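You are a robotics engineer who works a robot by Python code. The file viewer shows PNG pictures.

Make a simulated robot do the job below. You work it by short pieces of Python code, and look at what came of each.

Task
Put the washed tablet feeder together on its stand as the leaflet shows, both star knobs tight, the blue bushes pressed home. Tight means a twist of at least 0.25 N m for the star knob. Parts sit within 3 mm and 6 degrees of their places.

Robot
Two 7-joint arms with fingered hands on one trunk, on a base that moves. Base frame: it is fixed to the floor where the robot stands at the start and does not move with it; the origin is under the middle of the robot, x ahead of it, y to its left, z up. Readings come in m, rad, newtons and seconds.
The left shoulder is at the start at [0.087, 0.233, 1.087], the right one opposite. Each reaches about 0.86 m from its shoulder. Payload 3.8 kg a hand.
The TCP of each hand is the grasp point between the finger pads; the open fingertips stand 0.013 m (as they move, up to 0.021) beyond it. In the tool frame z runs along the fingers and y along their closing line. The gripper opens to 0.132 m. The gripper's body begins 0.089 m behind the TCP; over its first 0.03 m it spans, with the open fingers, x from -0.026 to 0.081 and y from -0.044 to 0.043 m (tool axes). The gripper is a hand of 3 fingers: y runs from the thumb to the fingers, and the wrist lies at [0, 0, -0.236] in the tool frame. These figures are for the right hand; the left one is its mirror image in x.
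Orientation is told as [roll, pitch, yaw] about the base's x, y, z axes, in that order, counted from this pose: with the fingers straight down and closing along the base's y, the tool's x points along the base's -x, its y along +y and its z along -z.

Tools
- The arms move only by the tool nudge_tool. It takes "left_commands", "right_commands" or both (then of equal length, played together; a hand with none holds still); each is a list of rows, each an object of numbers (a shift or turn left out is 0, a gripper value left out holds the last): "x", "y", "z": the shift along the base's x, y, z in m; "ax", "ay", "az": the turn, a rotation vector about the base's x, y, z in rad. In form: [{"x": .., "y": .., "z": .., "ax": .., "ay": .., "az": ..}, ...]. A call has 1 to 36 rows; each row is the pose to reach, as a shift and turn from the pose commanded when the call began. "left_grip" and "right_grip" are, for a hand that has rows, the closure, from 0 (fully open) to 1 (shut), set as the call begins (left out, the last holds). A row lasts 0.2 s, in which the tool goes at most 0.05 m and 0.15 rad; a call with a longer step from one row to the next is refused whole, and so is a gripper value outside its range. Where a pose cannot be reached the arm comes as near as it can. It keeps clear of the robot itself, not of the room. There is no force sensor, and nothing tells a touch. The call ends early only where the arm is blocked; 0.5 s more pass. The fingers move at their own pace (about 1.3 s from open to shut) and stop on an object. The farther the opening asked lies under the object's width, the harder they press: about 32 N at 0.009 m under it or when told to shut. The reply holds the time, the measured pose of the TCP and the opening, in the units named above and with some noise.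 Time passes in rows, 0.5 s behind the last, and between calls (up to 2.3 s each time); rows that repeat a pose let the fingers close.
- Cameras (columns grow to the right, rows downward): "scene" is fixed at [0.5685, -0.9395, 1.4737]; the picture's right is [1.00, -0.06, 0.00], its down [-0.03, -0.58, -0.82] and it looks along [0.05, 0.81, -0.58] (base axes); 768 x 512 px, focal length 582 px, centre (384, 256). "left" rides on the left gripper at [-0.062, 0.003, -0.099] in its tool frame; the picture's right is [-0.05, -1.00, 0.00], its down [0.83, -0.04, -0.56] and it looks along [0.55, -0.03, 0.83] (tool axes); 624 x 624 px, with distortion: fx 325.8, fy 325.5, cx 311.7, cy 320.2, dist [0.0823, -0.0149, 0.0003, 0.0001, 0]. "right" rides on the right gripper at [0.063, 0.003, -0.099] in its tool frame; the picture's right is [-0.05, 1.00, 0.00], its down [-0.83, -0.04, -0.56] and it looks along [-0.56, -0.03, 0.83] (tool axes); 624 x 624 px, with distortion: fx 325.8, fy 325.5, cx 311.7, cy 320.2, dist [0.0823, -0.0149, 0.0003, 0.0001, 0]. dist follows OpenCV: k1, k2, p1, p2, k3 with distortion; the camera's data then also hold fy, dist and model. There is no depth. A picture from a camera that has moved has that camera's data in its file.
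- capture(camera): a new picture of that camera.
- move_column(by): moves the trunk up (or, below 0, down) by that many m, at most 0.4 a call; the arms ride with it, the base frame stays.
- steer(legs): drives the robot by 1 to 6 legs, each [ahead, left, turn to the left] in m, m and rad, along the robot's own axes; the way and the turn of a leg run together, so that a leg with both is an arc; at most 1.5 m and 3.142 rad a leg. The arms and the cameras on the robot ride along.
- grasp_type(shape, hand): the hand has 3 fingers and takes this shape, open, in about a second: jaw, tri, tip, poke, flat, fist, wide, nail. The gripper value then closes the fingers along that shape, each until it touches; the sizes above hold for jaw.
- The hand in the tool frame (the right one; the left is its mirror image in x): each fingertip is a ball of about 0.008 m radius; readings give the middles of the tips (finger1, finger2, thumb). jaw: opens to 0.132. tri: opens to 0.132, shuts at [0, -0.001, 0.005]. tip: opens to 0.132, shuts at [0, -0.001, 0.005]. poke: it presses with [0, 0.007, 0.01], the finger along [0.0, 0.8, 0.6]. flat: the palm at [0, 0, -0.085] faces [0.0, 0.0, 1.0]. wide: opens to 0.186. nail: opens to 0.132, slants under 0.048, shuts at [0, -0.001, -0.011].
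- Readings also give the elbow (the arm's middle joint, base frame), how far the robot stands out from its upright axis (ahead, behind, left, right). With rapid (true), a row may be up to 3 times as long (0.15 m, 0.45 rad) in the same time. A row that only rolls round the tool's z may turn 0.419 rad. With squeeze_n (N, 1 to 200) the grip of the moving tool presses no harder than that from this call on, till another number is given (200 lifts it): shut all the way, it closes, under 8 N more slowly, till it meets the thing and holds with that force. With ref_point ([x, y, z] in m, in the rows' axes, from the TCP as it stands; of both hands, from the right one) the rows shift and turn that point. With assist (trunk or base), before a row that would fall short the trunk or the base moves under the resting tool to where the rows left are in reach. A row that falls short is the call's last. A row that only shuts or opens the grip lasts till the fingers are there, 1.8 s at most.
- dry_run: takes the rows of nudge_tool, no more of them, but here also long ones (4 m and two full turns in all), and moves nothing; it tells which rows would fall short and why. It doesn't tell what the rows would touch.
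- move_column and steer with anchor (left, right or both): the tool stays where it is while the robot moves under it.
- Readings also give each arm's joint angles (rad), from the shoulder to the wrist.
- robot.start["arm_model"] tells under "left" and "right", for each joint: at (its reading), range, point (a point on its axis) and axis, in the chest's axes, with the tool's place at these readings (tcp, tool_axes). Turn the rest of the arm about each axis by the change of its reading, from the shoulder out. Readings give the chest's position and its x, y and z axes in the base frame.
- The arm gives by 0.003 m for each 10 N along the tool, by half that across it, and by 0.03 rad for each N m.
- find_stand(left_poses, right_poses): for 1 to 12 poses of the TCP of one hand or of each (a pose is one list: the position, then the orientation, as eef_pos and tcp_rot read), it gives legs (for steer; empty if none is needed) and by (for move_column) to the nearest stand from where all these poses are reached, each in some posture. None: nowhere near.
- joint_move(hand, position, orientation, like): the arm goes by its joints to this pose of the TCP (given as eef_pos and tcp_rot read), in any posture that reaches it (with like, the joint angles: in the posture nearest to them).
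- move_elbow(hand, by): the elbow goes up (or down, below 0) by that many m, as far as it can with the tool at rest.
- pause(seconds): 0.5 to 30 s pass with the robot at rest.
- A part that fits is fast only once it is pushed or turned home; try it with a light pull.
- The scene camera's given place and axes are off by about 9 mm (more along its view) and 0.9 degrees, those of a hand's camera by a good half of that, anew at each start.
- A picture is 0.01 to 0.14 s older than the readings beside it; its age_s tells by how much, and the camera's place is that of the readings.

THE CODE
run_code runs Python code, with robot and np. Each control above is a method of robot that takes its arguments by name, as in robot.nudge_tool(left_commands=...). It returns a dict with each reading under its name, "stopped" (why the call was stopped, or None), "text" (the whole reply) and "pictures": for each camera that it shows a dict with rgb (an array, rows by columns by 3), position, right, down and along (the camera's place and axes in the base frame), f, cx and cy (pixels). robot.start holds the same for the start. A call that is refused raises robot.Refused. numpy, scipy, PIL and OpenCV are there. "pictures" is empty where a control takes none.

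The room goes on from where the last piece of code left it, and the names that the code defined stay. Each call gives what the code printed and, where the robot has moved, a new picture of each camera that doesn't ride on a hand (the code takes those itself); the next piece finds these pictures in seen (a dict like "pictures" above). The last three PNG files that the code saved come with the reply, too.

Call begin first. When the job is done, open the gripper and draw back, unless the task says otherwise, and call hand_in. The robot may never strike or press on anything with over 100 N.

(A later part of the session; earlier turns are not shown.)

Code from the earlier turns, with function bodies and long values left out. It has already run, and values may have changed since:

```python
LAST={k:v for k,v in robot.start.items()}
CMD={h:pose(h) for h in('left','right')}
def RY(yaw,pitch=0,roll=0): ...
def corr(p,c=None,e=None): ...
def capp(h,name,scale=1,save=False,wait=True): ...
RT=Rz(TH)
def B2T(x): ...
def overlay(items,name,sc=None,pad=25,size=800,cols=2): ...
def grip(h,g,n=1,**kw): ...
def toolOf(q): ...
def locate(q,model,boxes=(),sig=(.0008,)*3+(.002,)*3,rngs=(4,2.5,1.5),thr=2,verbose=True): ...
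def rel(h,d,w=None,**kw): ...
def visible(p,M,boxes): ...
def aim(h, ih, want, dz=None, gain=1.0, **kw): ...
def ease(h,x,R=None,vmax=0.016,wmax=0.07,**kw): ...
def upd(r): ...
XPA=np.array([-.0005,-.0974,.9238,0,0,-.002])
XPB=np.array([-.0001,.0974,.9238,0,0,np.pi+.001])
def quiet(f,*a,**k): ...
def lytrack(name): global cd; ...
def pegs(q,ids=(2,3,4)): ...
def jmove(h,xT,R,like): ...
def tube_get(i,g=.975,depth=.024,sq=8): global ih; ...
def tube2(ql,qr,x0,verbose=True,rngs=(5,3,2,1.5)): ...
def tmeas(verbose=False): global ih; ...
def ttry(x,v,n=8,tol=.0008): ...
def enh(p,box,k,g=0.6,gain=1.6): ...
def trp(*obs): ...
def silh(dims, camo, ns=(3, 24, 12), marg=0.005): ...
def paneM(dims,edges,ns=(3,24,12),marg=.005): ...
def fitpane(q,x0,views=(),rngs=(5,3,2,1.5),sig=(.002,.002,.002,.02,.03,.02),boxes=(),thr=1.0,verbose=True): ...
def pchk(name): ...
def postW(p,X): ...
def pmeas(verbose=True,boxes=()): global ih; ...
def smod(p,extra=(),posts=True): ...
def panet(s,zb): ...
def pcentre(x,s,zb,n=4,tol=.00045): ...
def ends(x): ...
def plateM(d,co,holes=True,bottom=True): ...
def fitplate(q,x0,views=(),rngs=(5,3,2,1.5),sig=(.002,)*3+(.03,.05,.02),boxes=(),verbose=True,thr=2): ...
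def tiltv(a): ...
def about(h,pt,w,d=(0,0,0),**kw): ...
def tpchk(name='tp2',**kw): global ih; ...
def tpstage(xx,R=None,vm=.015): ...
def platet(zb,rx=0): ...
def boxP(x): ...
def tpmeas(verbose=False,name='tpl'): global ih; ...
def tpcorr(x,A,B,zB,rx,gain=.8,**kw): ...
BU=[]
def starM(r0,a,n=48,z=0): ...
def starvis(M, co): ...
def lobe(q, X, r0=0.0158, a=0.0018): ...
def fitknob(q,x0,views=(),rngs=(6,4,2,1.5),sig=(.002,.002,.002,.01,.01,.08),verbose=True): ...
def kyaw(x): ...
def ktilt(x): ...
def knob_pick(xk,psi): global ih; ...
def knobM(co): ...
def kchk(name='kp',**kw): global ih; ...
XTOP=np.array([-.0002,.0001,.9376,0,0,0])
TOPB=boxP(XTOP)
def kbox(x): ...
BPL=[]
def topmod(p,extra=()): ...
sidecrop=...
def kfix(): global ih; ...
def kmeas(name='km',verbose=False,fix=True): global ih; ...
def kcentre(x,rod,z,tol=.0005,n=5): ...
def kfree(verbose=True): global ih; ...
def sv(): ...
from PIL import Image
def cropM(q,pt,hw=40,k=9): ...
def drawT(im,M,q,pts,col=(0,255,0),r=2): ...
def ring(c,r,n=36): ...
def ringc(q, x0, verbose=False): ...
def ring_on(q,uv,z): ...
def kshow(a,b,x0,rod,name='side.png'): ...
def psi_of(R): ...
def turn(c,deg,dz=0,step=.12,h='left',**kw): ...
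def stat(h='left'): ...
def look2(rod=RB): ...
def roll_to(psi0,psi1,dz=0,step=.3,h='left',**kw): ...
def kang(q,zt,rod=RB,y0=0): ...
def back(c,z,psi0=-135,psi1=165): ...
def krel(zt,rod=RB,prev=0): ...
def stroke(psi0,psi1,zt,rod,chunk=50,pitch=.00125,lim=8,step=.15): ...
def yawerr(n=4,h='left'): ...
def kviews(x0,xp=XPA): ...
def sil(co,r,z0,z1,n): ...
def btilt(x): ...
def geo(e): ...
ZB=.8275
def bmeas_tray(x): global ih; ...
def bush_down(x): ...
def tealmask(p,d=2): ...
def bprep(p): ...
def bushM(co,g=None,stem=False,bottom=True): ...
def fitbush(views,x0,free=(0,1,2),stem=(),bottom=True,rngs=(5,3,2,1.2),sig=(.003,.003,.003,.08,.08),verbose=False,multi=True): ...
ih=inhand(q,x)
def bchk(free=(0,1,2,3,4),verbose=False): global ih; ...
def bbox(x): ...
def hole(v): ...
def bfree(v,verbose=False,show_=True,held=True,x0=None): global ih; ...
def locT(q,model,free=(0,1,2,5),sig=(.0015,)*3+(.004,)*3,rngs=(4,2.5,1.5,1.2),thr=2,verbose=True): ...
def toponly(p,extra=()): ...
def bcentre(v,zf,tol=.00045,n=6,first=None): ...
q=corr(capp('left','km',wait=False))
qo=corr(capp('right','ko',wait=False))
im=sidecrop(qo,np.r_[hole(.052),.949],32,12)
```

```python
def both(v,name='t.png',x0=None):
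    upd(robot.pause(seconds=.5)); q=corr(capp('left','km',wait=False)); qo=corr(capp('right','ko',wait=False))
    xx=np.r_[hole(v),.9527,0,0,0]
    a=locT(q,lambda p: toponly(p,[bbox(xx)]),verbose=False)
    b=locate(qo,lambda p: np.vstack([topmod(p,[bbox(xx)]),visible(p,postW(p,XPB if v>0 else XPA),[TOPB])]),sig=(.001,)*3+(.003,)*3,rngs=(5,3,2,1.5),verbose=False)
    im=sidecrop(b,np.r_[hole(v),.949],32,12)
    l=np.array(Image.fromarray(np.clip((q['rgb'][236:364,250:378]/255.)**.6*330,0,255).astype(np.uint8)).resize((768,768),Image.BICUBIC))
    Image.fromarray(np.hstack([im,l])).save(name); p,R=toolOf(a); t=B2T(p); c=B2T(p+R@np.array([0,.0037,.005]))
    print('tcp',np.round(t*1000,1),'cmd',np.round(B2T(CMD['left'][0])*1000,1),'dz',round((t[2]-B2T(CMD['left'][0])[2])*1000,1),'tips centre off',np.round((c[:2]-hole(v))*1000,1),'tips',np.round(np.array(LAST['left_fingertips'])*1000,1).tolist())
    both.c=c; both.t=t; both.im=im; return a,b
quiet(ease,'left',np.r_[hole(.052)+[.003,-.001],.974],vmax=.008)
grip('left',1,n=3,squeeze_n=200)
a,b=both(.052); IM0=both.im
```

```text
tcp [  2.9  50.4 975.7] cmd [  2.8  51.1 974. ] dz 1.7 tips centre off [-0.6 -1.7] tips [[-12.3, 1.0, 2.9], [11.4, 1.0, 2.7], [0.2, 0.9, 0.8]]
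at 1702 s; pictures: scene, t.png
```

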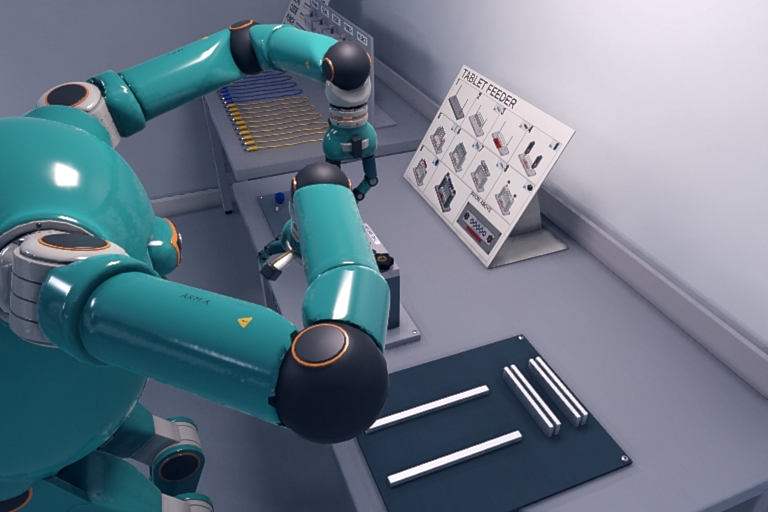

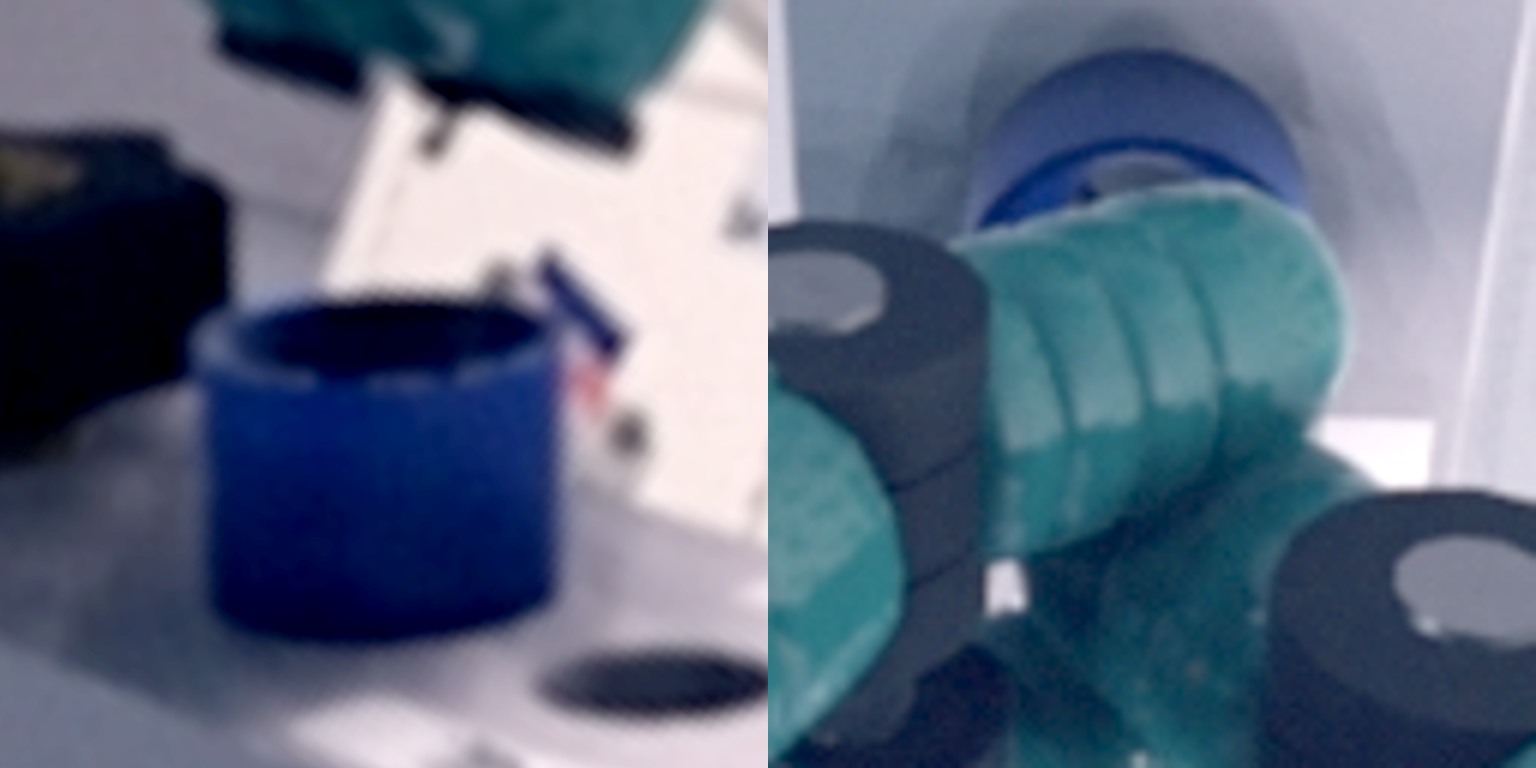

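```python
quiet(rel,'left',(.0005,.0015,-.008),step=.003); a,b=both(.052)
for k in range(3):
    quiet(rel,'left',(0,0,-.003),step=.001); a,b=both(.052)
```

```text
tcp [  4.   53.1 968.4] cmd [  3.3  52.6 966. ] dz 2.4 tips centre off [0.4 1. ] tips [[-11.5, 0.5, 4.4], [11.6, 1.6, 4.5], [0.0, 0.2, 1.2]]
tcp [  4.4  51.9 965.7] cmd [  3.3  52.6 963. ] dz 2.7 tips centre off [ 0.9 -0.2] tips [[-11.5, 0.5, 4.4], [11.6, 1.6, 4.5], [-0.4, 1.0, 1.2]]
tcp [  4.   52.5 965.3] cmd [  3.3  52.6 960. ] dz 5.3 tips centre off [0.5 0.4] tips [[-11.7, 0.3, 4.5], [11.0, 0.0, 4.4], [-0.4, 1.0, 1.2]]
tcp [  3.   52.4 964.6] cmd [  3.3  52.6 957. ] dz 7.6 tips centre off [-0.5  0.3] tips [[-12.0, 0.5, 3.0], [12.6, -0.7, 2.4], [-0.4, 1.0, 1.2]]
at 1720 s; pictures: scene, t.png
```

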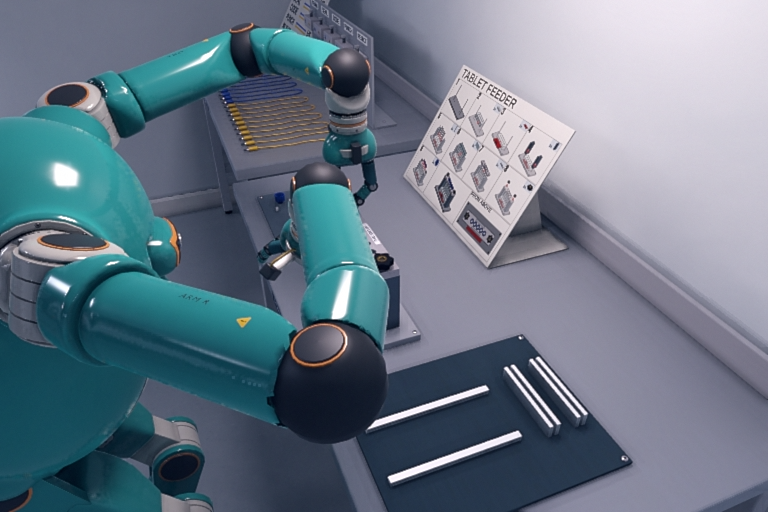

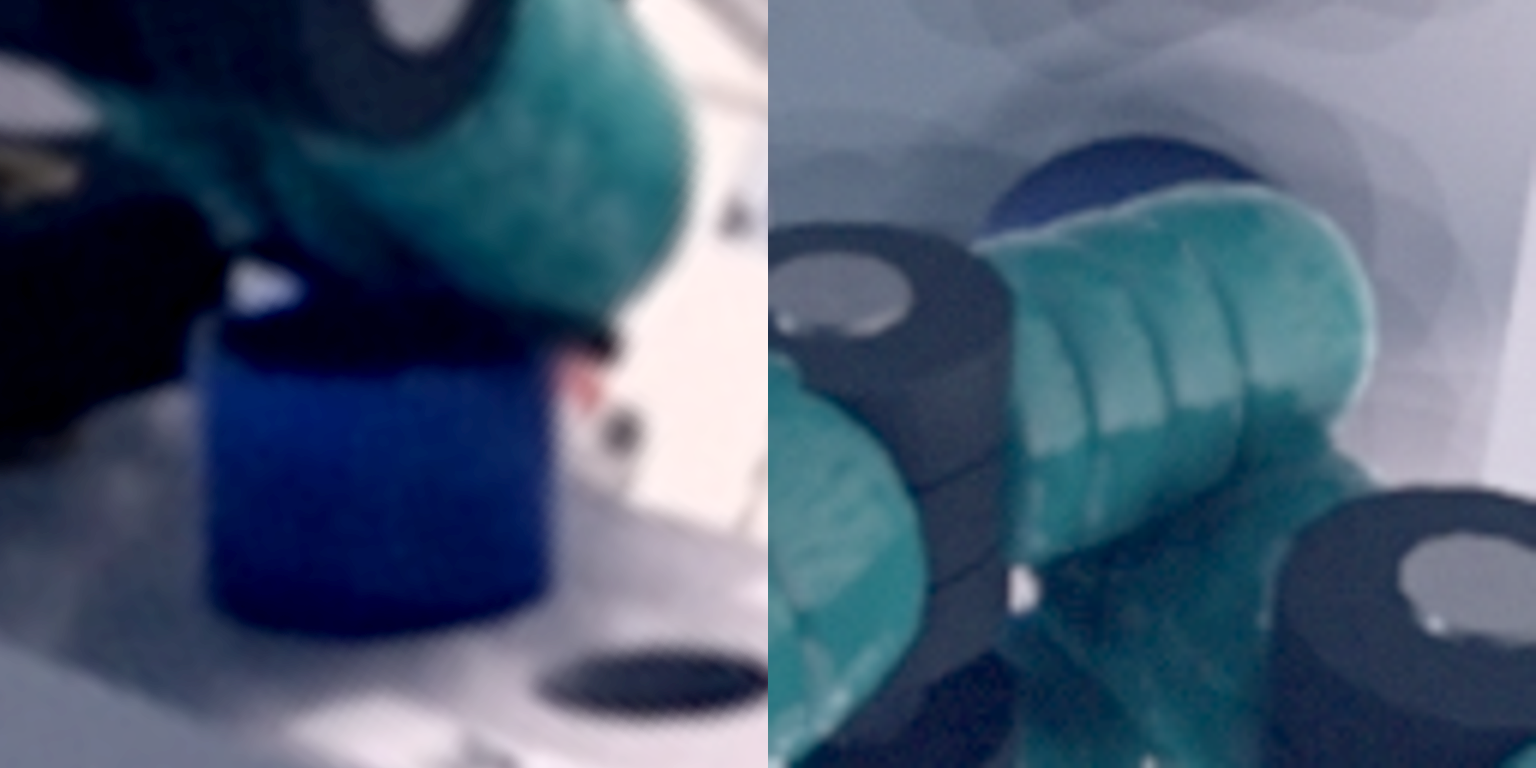

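```python
for k in range(2):
    quiet(rel,'left',(0,0,-.003),step=.001); a,b=both(.052)
IM1=both.im
quiet(ease,'left',B2T(CMD['left'][0])*[1,1,0]+[0,0,.974],vmax=.006); a,b=both(.052); IM2=both.im
Image.fromarray(np.hstack([IM0[200:720,130:640],IM1[200:720,130:640],IM2[200:720,130:640]])).save('cmp.png')
```

```text
tcp [  3.   52.3 964. ] cmd [  3.3  52.6 954. ] dz 10.0 tips centre off [-0.5  0.3] tips [[-11.5, -0.2, 1.4], [12.2, -1.2, 2.8], [-0.2, 2.4, 1.2]]
tcp [  2.3  52.3 963.5] cmd [  3.3  52.6 951. ] dz 12.5 tips centre off [-1.2  0.2] tips [[-12.4, -0.8, 2.0], [11.9, -1.0, 1.8], [-0.2, 2.4, 1.2]]
tcp [  4.2  52.8 976. ] cmd [  3.3  52.6 974. ] dz 2.0 tips centre off [0.7 0.7] tips [[-12.7, 0.8, 3.8], [11.9, 1.4, 4.4], [-0.1, 1.0, 1.2]]
at 1735 s; pictures: scene, t.png, cmp.png
```

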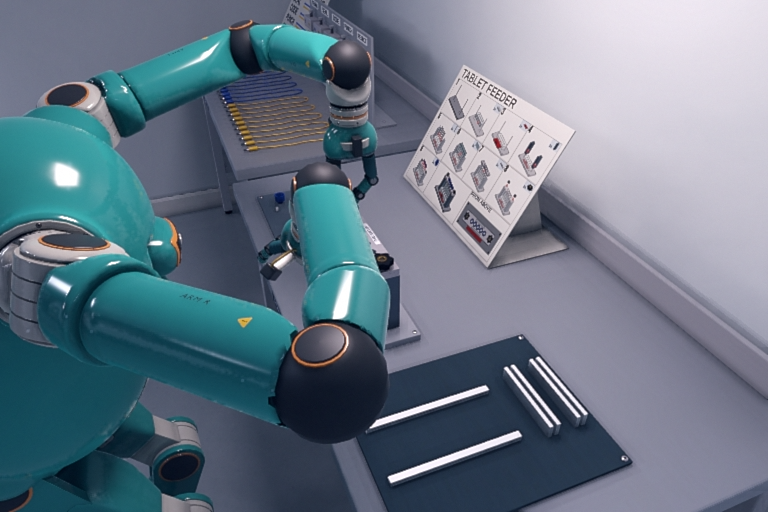

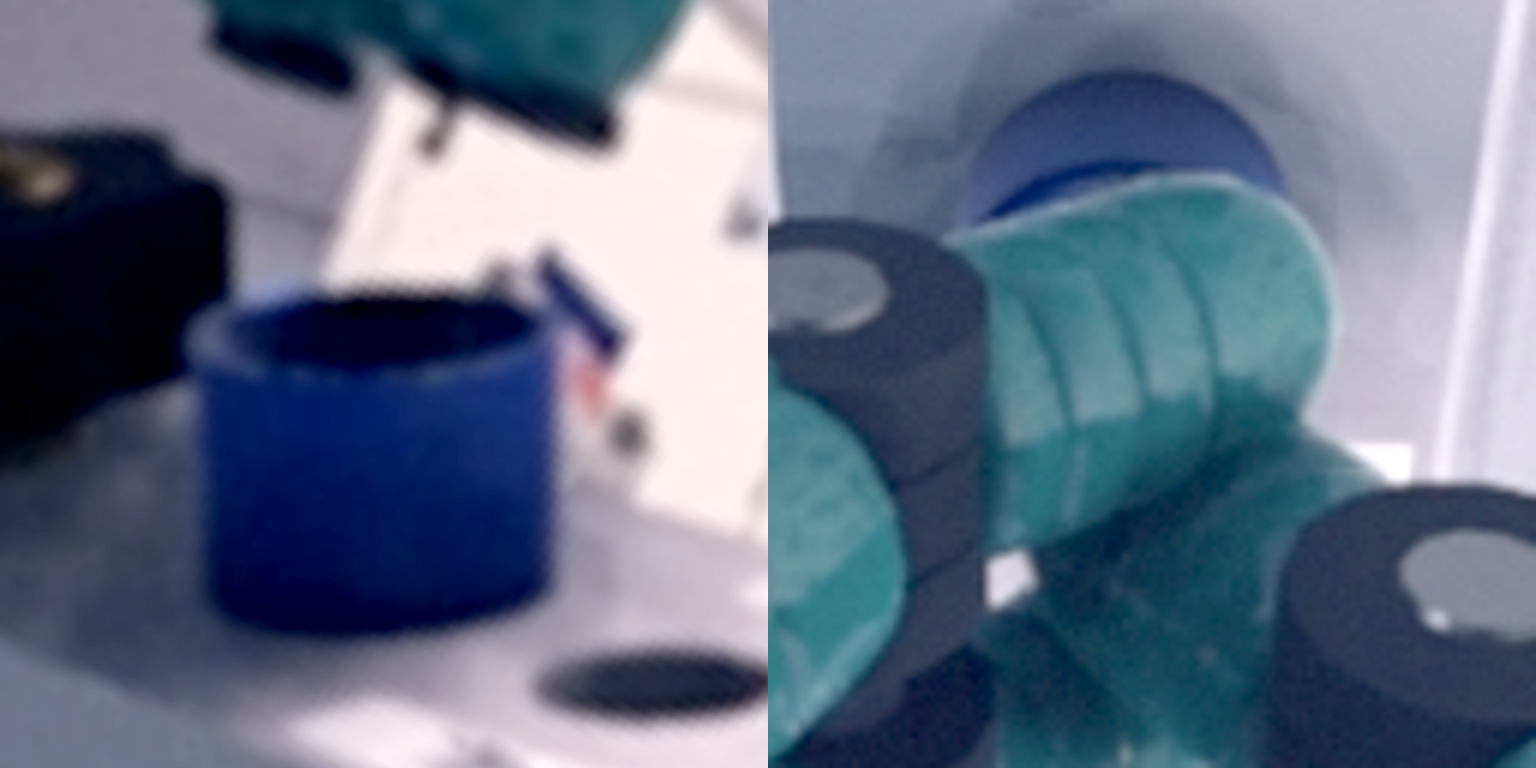

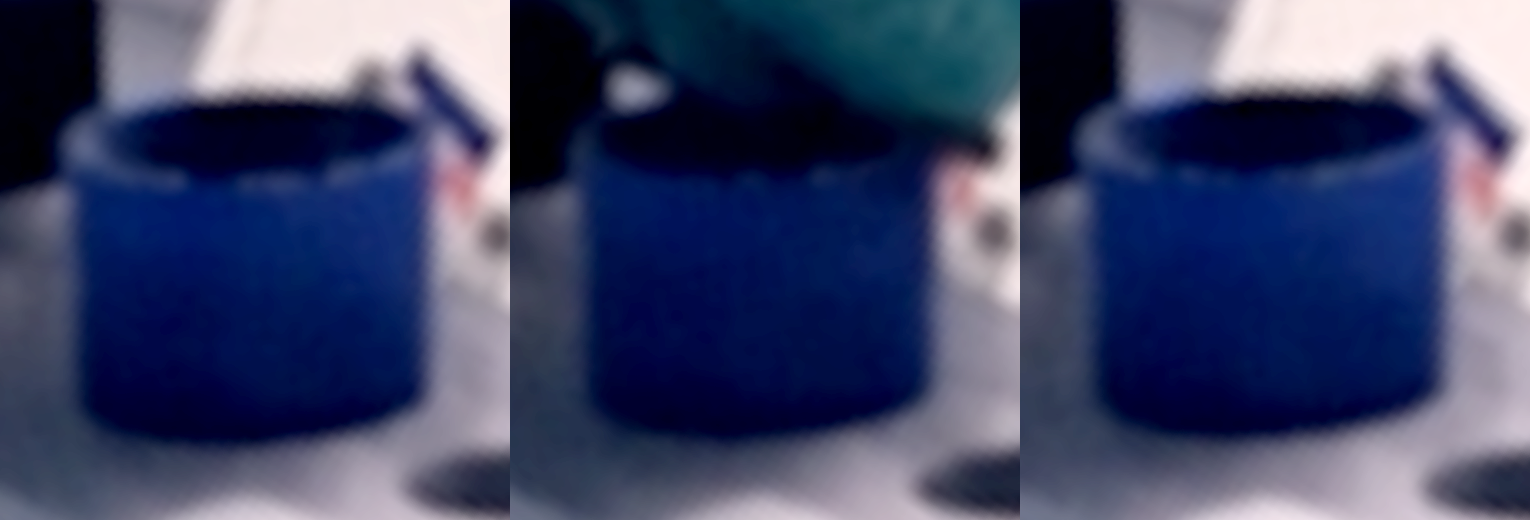

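```python
grip('left',.78,n=3)
quiet(ease,'left',np.r_[hole(.052)+[.002,0],.9515],vmax=.006); a,b=both(.052)
grip('left',.91,n=4,squeeze_n=5); a,b=both(.052); IM0=both.im; print(LAST['left_finger_gap'])
quiet(rel,'left',(0,0,.002),step=.001); a,b=both(.052); IM1=both.im; print(LAST['left_finger_gap'])
Image.fromarray(np.hstack([IM0[200:720,130:640],IM1[200:720,130:640]])).save('cmp.png')
```

```text
tcp [  3.6  52.1 953.5] cmd [  1.8  52.1 951.5] dz 2.0 tips centre off [ 0.1 -0. ] tips [[-11.7, 21.6, 5.4], [11.7, 22.4, 5.4], [-0.4, -23.7, 4.0]]
tcp [  3.   52.2 953.7] cmd [  1.8  52.1 951.5] dz 2.2 tips centre off [-0.5  0.1] tips [[-11.9, 17.1, 5.1], [11.8, 15.6, 4.6], [0.1, -15.5, 2.9]]
0.0151
tcp [  2.8  52.5 954.2] cmd [  1.8  52.1 953.5] dz 0.7 tips centre off [-0.7  0.4] tips [[-11.5, 16.2, 4.8], [11.8, 15.6, 4.6], [0.1, -15.5, 2.9]]
0.015
at 1743 s; pictures: scene, t.png, cmp.png
```

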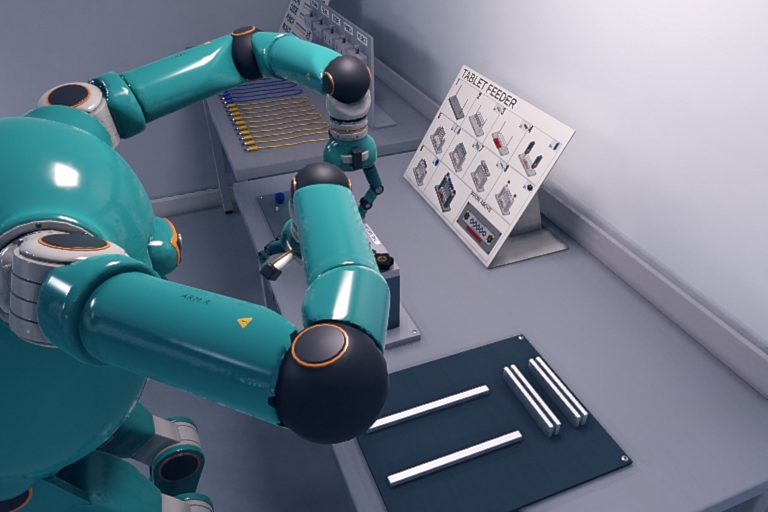

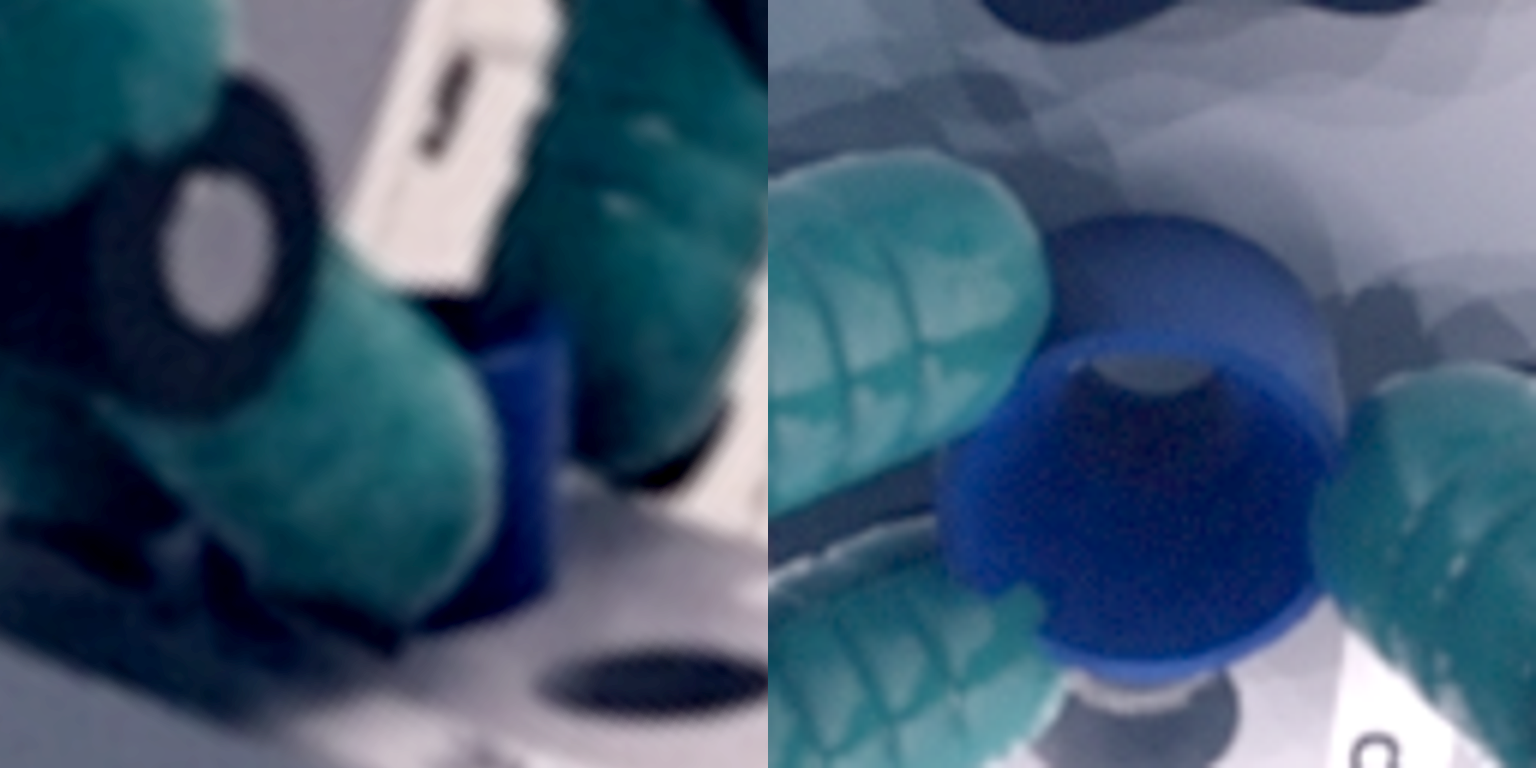

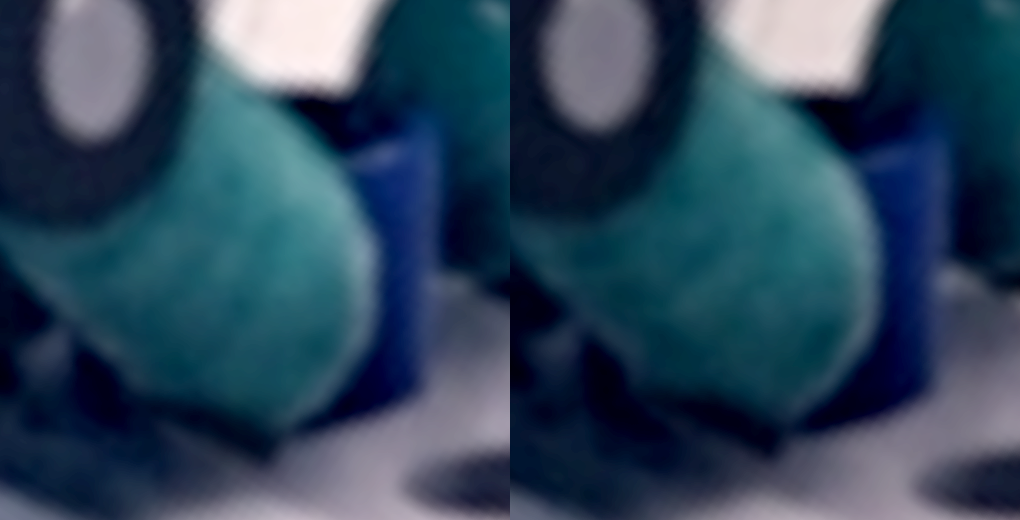

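```python
quiet(rel,'left',(0,0,.0015),step=.001); a,b=both(.052); IM2=both.im; print(LAST['left_finger_gap'])
grip('left',.78,n=3); a,b=both(.052); IM3=both.im
Image.fromarray(np.hstack([IM1[200:720,130:640],IM2[200:720,130:640],IM3[200:720,130:640]])).save('cmp.png')
```

```text
tcp [  2.6  52.3 955.2] cmd [  1.8  52.1 955. ] dz 0.2 tips centre off [-1.   0.3] tips [[-12.1, 16.8, 5.8], [11.5, 14.8, 5.8], [0.1, -15.5, 2.9]]
0.0151
tcp [  2.6  52.4 956.4] cmd [  1.8  52.1 955. ] dz 1.4 tips centre off [-0.9  0.3] tips [[-11.7, 21.8, 5.0], [12.6, 22.3, 6.0], [-0.4, -23.4, 4.0]]
at 1747 s; pictures: scene, t.png, cmp.png
```

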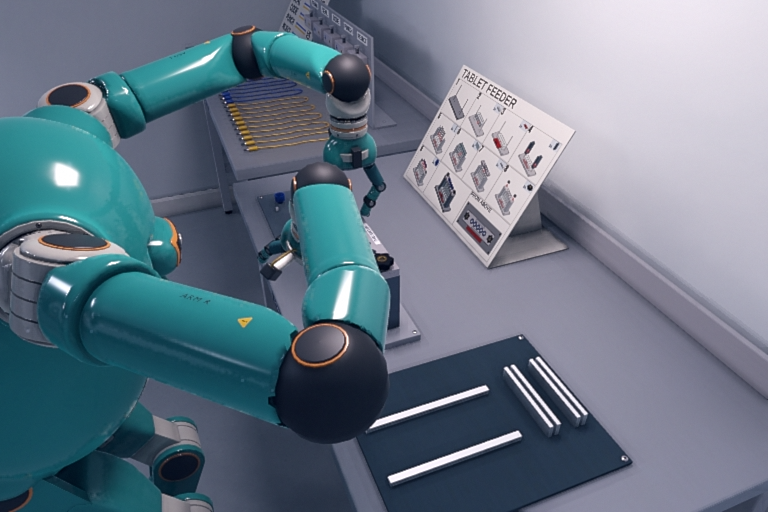

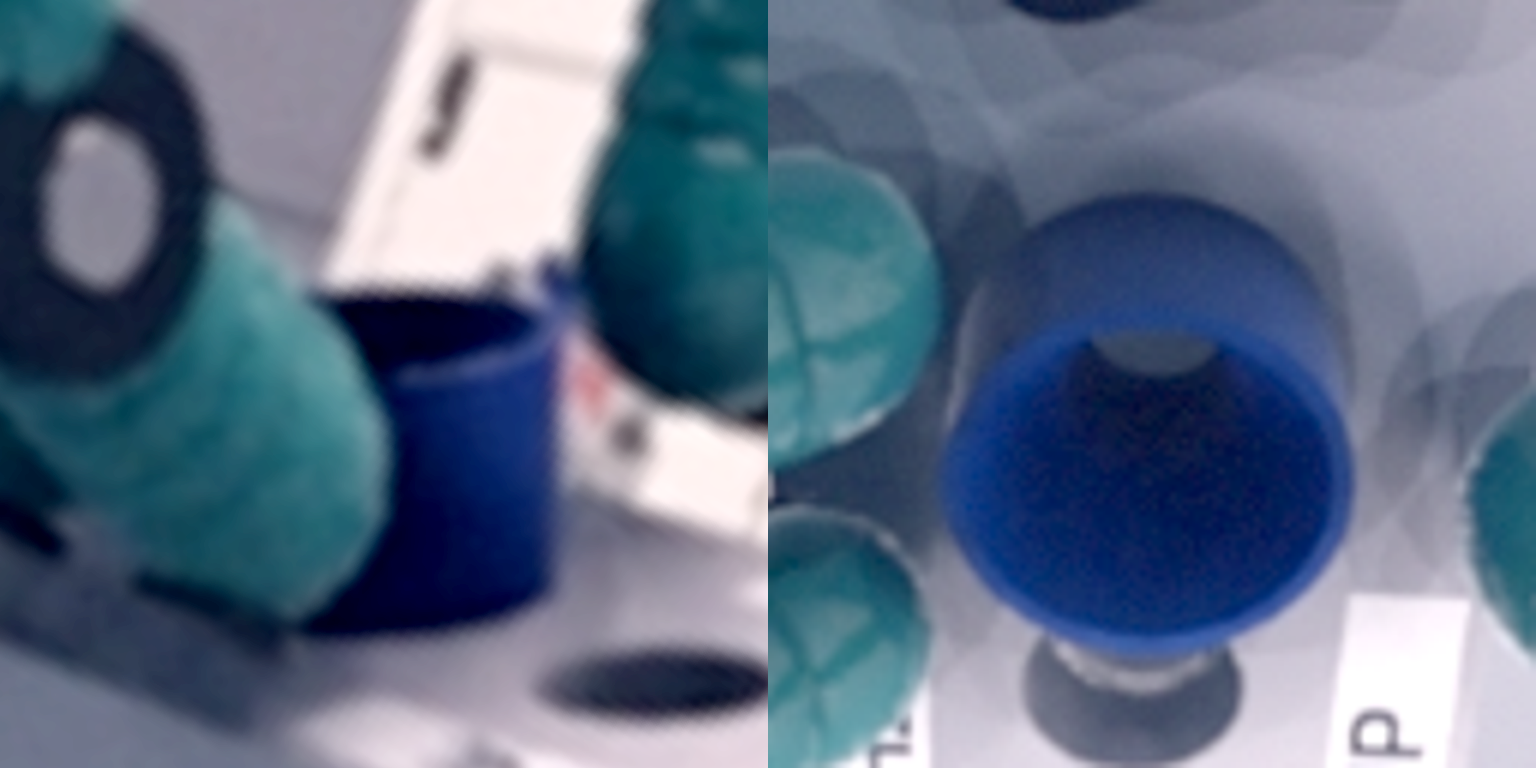

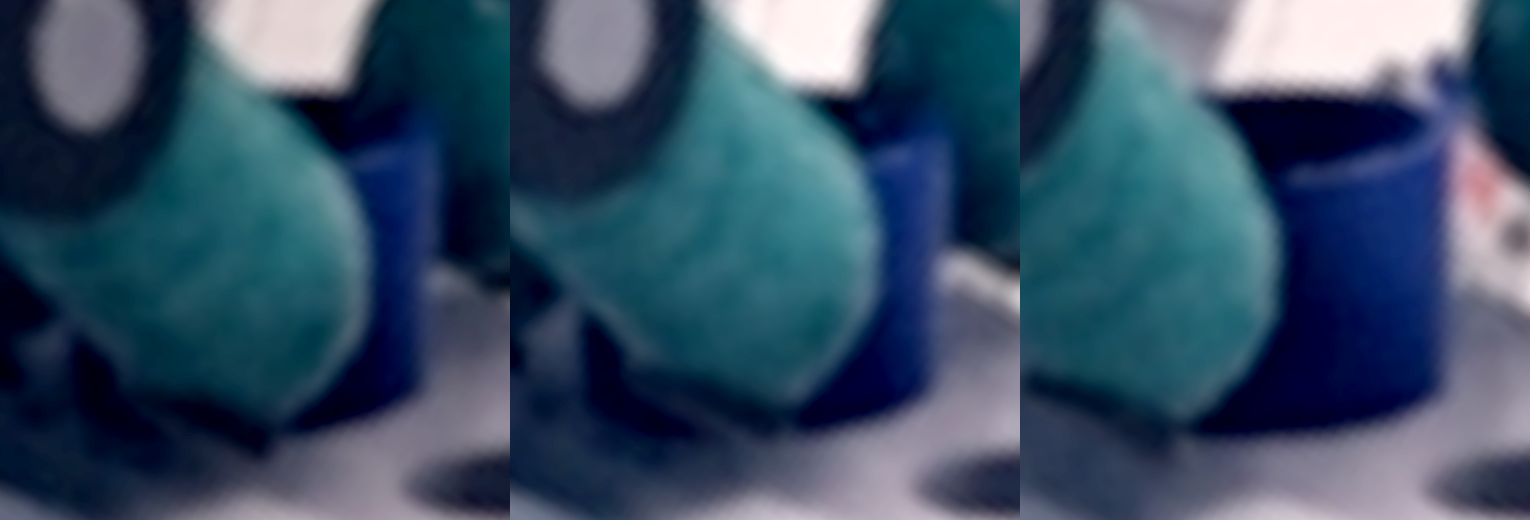

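```python
BPL.append(bbox(np.r_[hole(.052),.9525,0,0,0]))
WANT=np.array([0,.0027,-.0014])
def bush_pick(k,psi):
    global ih
    p=B2T(CMD['left'][0])
    if p[2]<.985: quiet(ease,'left',(p[0],p[1],.99),vmax=.015,grip=.74)
    quiet(ease,'left',(BU[k][0]*.5,.20,.99),RY((90+psi)/2),vmax=.035,wmax=.14,grip=.74)
    quiet(ease,'left',(BU[k][0],BU[k][1],.90),RY(psi),vmax=.035,wmax=.14)
    xT=np.r_[BU[k][:2],.845]-RT.T@CMD['left'][1]@np.array([0,.0027,0])
    quiet(ease,'left',xT,vmax=.018); upd(robot.pause(seconds=.6))
    x=bmeas_tray(np.r_[BU[k][:2],ZB,0,0,0])
    quiet(aim,'left',ih,WANT+[0,0,.009],gain=.9,step=.004); upd(robot.pause(seconds=.6)); x=bmeas_tray(x)
    quiet(aim,'left',ih,WANT+[0,0,.001],gain=.9,step=.003); upd(robot.pause(seconds=.6)); x=bmeas_tray(x)
    for i in range(5):
        e=ih[0]-WANT
        if np.hypot(e[0],e[1])<.0006 and abs(e[2])<.0007: break
        quiet(aim,'left',ih,WANT,gain=.75,step=.002); upd(robot.pause(seconds=.6)); x=bmeas_tray(x)
    Image.fromarray(np.clip((bmeas_tray.q['rgb']/255.)**.7*290,0,255).astype(np.uint8)).resize((936,936),Image.BICUBIC).save('leftv.png')
    return x
def bush_lift():
    grip('left',.915,n=4,squeeze_n=11); print(LAST['left_fingertips'])
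    x=bchk()
    quiet(rel,'left',(0,0,.005),step=.002); x=bchk()
    quiet(ease,'left',B2T(CMD['left'][0])+[0,0,.025],vmax=.008); x=bchk(); overlay(fitbush.ov,'ov',pad=25); return x
x=bush_pick(1,0)
```

```text
bush [-33.5 271.  827.5] ih [ 1.   1.6 18.1]
bush [-33.2 270.8 827.5] ih [-0.2  2.5  8.6]
bush [-32.6 270.8 827.5] ih [-1.1  3.4  0.6]
bush [-33.  271.5 827.5] ih [ 0.4  2.  -0.2]
bush [-33.4 271.1 827.5] ih [-0.3  2.9 -1.7]
at 1759 s; pictures: scene, leftv.png
```

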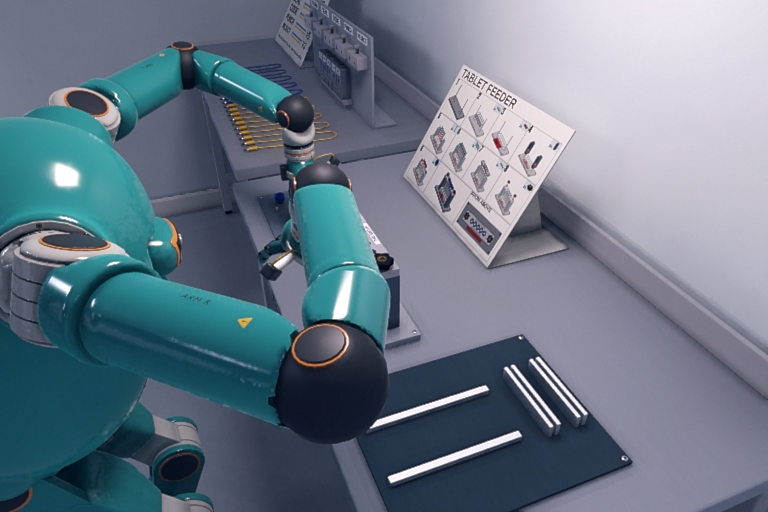

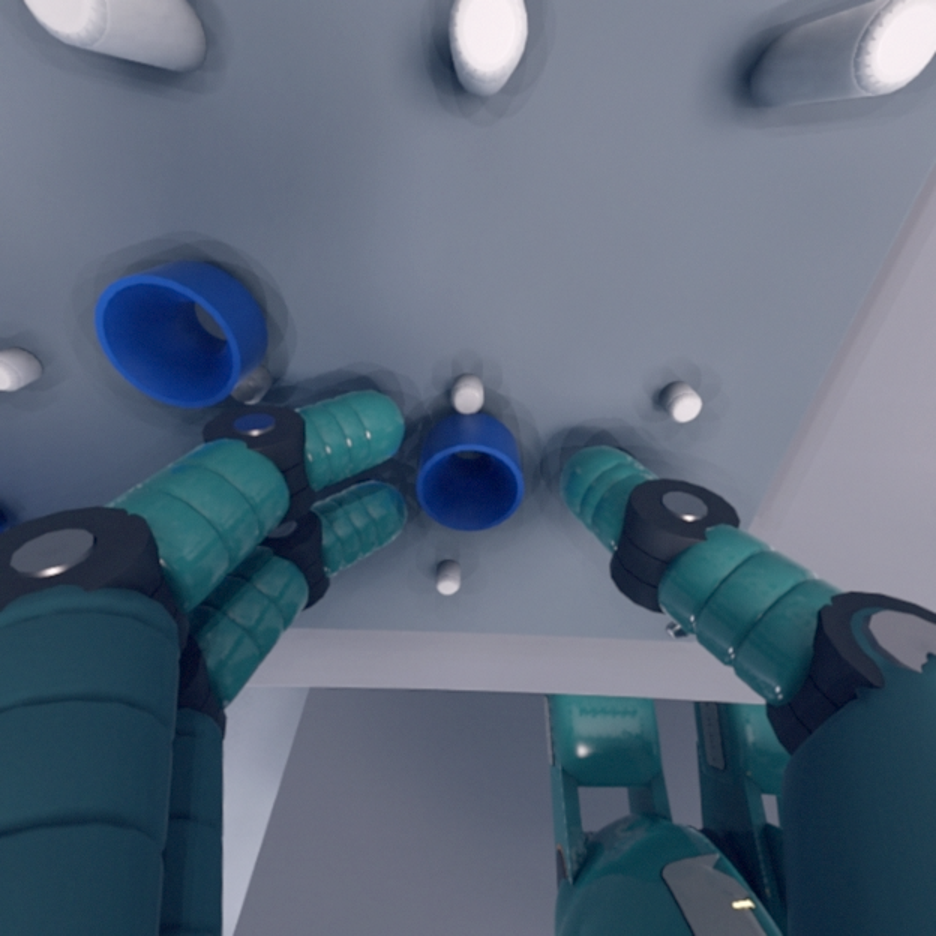

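```python
def observer(v): quiet(ease,'right',(-.125,v-.132,.93),RY(28,-10,25),vmax=.02)
def bush_carry(v,psi):
    p=B2T(CMD['left'][0])
    quiet(ease,'left',(p[0]*.6,max(.21,p[1]-.08),.93),RY(psi+(90-psi)/3),vmax=.016,wmax=.1); x=bchk()
    quiet(ease,'left',(0.0,.16,.995),RY(90),vmax=.016,wmax=.1); x=bchk()
    quiet(ease,'left',(0.0013,v-.001,.99),vmax=.016); x=bchk()
    quiet(ease,'left',(0.0013,v-.001,.967),vmax=.008)
    return bfree(v,True)
observer(.026); upd(robot.pause(seconds=.5)); x=bmeas_tray(x)
for i in range(3):
    e=ih[0]-WANT
    if np.hypot(e[0],e[1])<.0007 and abs(e[2])<.0008: break
    quiet(aim,'left',ih,WANT,gain=.75,step=.002); upd(robot.pause(seconds=.6)); x=bmeas_tray(x)
x=bush_lift(); x=bush_carry(.026,0)
```

```text
bush [-33.4 271.1 827.5] ih [-0.2  2.9 -1.6]
[[-0.012, 0.0163, 0.0045], [0.012, 0.0154, 0.0051], [0.0, -0.0159, 0.0029]]
pos [-33.3 270.6 827.3] tilt [-11.  -3.] ih [-0.4  2.4 -1.5] gap 0.0174 n 54
pos [-33.9 270.8 831.2] tilt [-28.  20.] ih [ 0.5  2.2 -0.1] gap 0.0174 n 52
pos [-33.6 270.4 856.5] tilt [-18.  23.] ih [0.7 2.2 0.1] gap 0.0174 n 53
pos [-21.8 211.4 931.2] tilt [-42.  18.] ih [0.7 2.3 0.4] gap 0.0174 n 55
pos [ -1.7 160.6 997.1] tilt [-35. -29.] ih [ 0.2  2.2 -0.6] gap 0.0175 n 53
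pos [  0.1  24.5 989.6] tilt [-32. -33.] ih [0.8 2.3 0.5] gap 0.0172 n 55
loc n 83 med 0.24 e [ 0.5  0.3  0.5 -0.5] sd [0.05 0.1  0.13 0.54]
loc n 166 med 0.22 e [-0.8 -1.3 -0.8  2.5 -3.   0.3] sd [0.5  0.3  0.3  1.27 1.89 1.33]
score 44.8 of 134
top [  0.78  -0.77 969.68] foot [ 1.11 -1.13 10.78] tilt [-17. -15.] ih [ 0.1  2.3 -0.7] tcp z 969.0 cmd [  1.3  25.  967. ] gap 0.0172
at 1779 s; pictures: scene, ov.png, t.png
```

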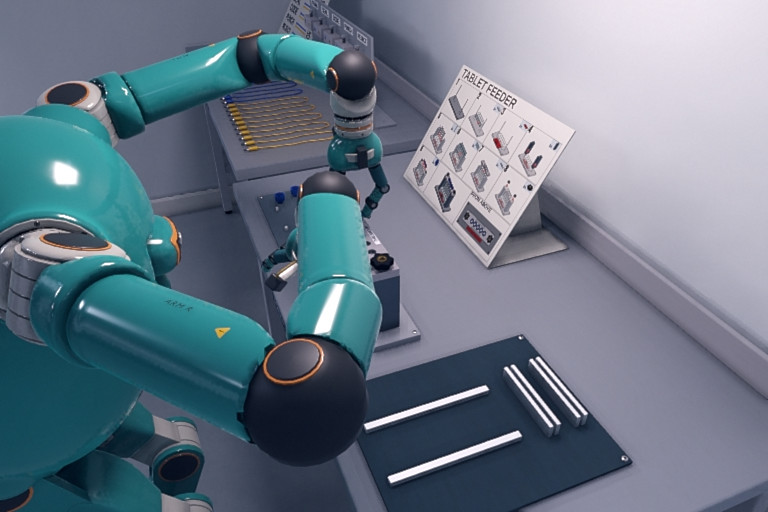

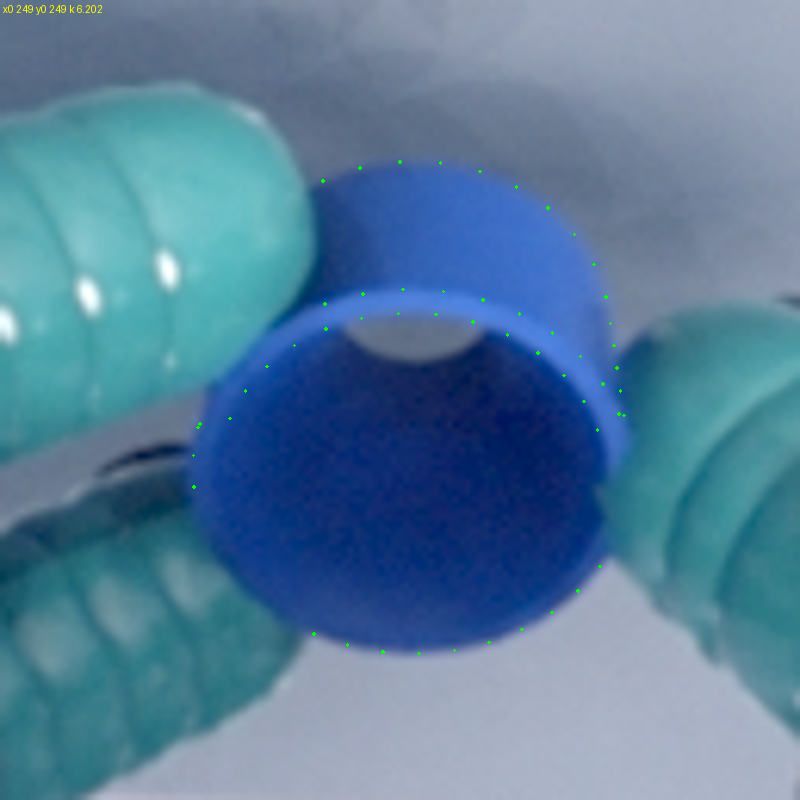

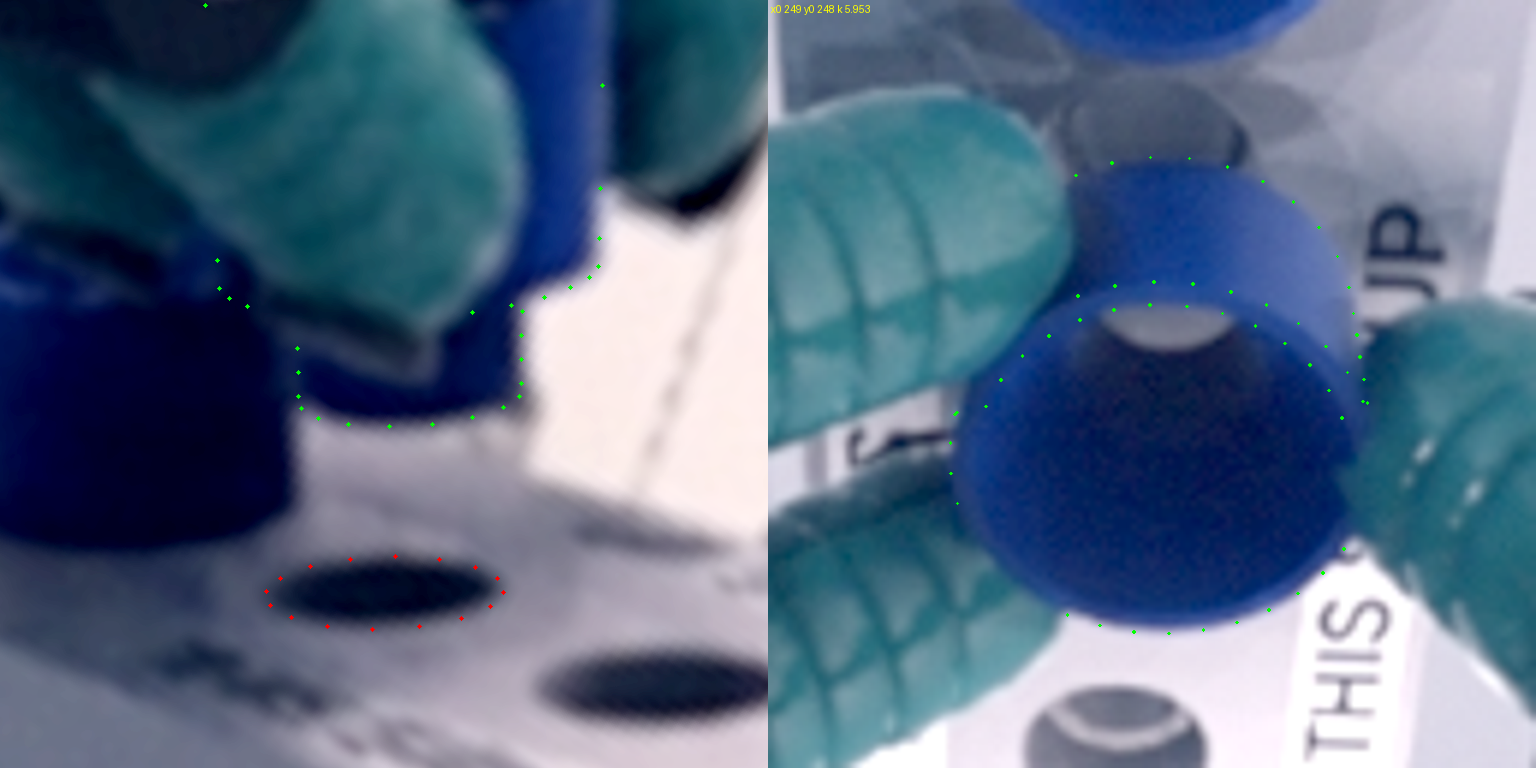

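```python
def bcentre(v,zf,tol=.0005,n=8):
    for k in range(n+1):
        e=np.r_[hole(v),XTOP[2]+zf]-bfree.f
        if np.linalg.norm(e[:2])<tol and abs(e[2])<.0009: return True
        if k==n: return False
        quiet(rel,'left',e*[.7,.7,.9],step=.003); x=bfree(v,show_=False)
ok=bcentre(.026,.0015); print(ok); x=bfree(.026)
```

```text
top [ -1.11   0.92 960.7 ] foot [-0.56  0.85  1.81] tilt [ -3. -26.] ih [ 0.1  2.3 -0.7] tcp z 960.0 cmd [  0.5  25.8 958.6] gap 0.0172
top [ -0.24   0.81 960.98] foot [0.49 0.76 2.1 ] tilt [ -2. -34.] ih [-0.1  2.4 -0.9] tcp z 960.1 cmd [  0.9  25.2 958.4] gap 0.0172
top [ -0.31  -1.24 959.61] foot [ 0.05 -1.46  0.71] tilt [-10. -17.] ih [0.9 2.1 0.5] tcp z 960.2 cmd [  0.6  24.7 957.8] gap 0.0172
top [ -1.12   1.1  962.1 ] foot [-0.57  1.15  3.21] tilt [  2. -26.] ih [-0.1  2.3 -0.9] tcp z 961.2 cmd [  0.5  25.7 958.5] gap 0.0172
top [ -0.41  -0.72 959.37] foot [-0.29 -0.93  0.47] tilt [-10.  -6.] ih [ 0.5  2.3 -0.2] tcp z 959.2 cmd [  0.9  24.9 957. ] gap 0.0172
top [ -0.37  -0.68 960.34] foot [ 0.01 -0.88  1.45] tilt [ -9. -18.] ih [ 0.4  2.2 -0.2] tcp z 960.1 cmd [  1.1  25.5 957.9] gap 0.0172
top [ -0.34  -0.68 959.28] foot [-0.1  -0.86  0.38] tilt [ -9. -11.] ih [ 0.5  2.2 -0.1] tcp z 959.2 cmd [  1.1  26.2 958. ] gap 0.0172
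top [ -0.26   0.85 961.42] foot [0.37 0.83 2.53] tilt [ -1. -29.] ih [-0.1  2.4 -1. ] tcp z 960.5 cmd [  1.2  26.8 959. ] gap 0.0172
False
top [ -0.12   0.78 961.32] foot [0.43 0.76 2.43] tilt [ -1. -26.] ih [-0.   2.3 -0.9] tcp z 960.5 cmd [  1.2  26.8 959. ] gap 0.0172
at 1788 s; pictures: scene, t.png
```

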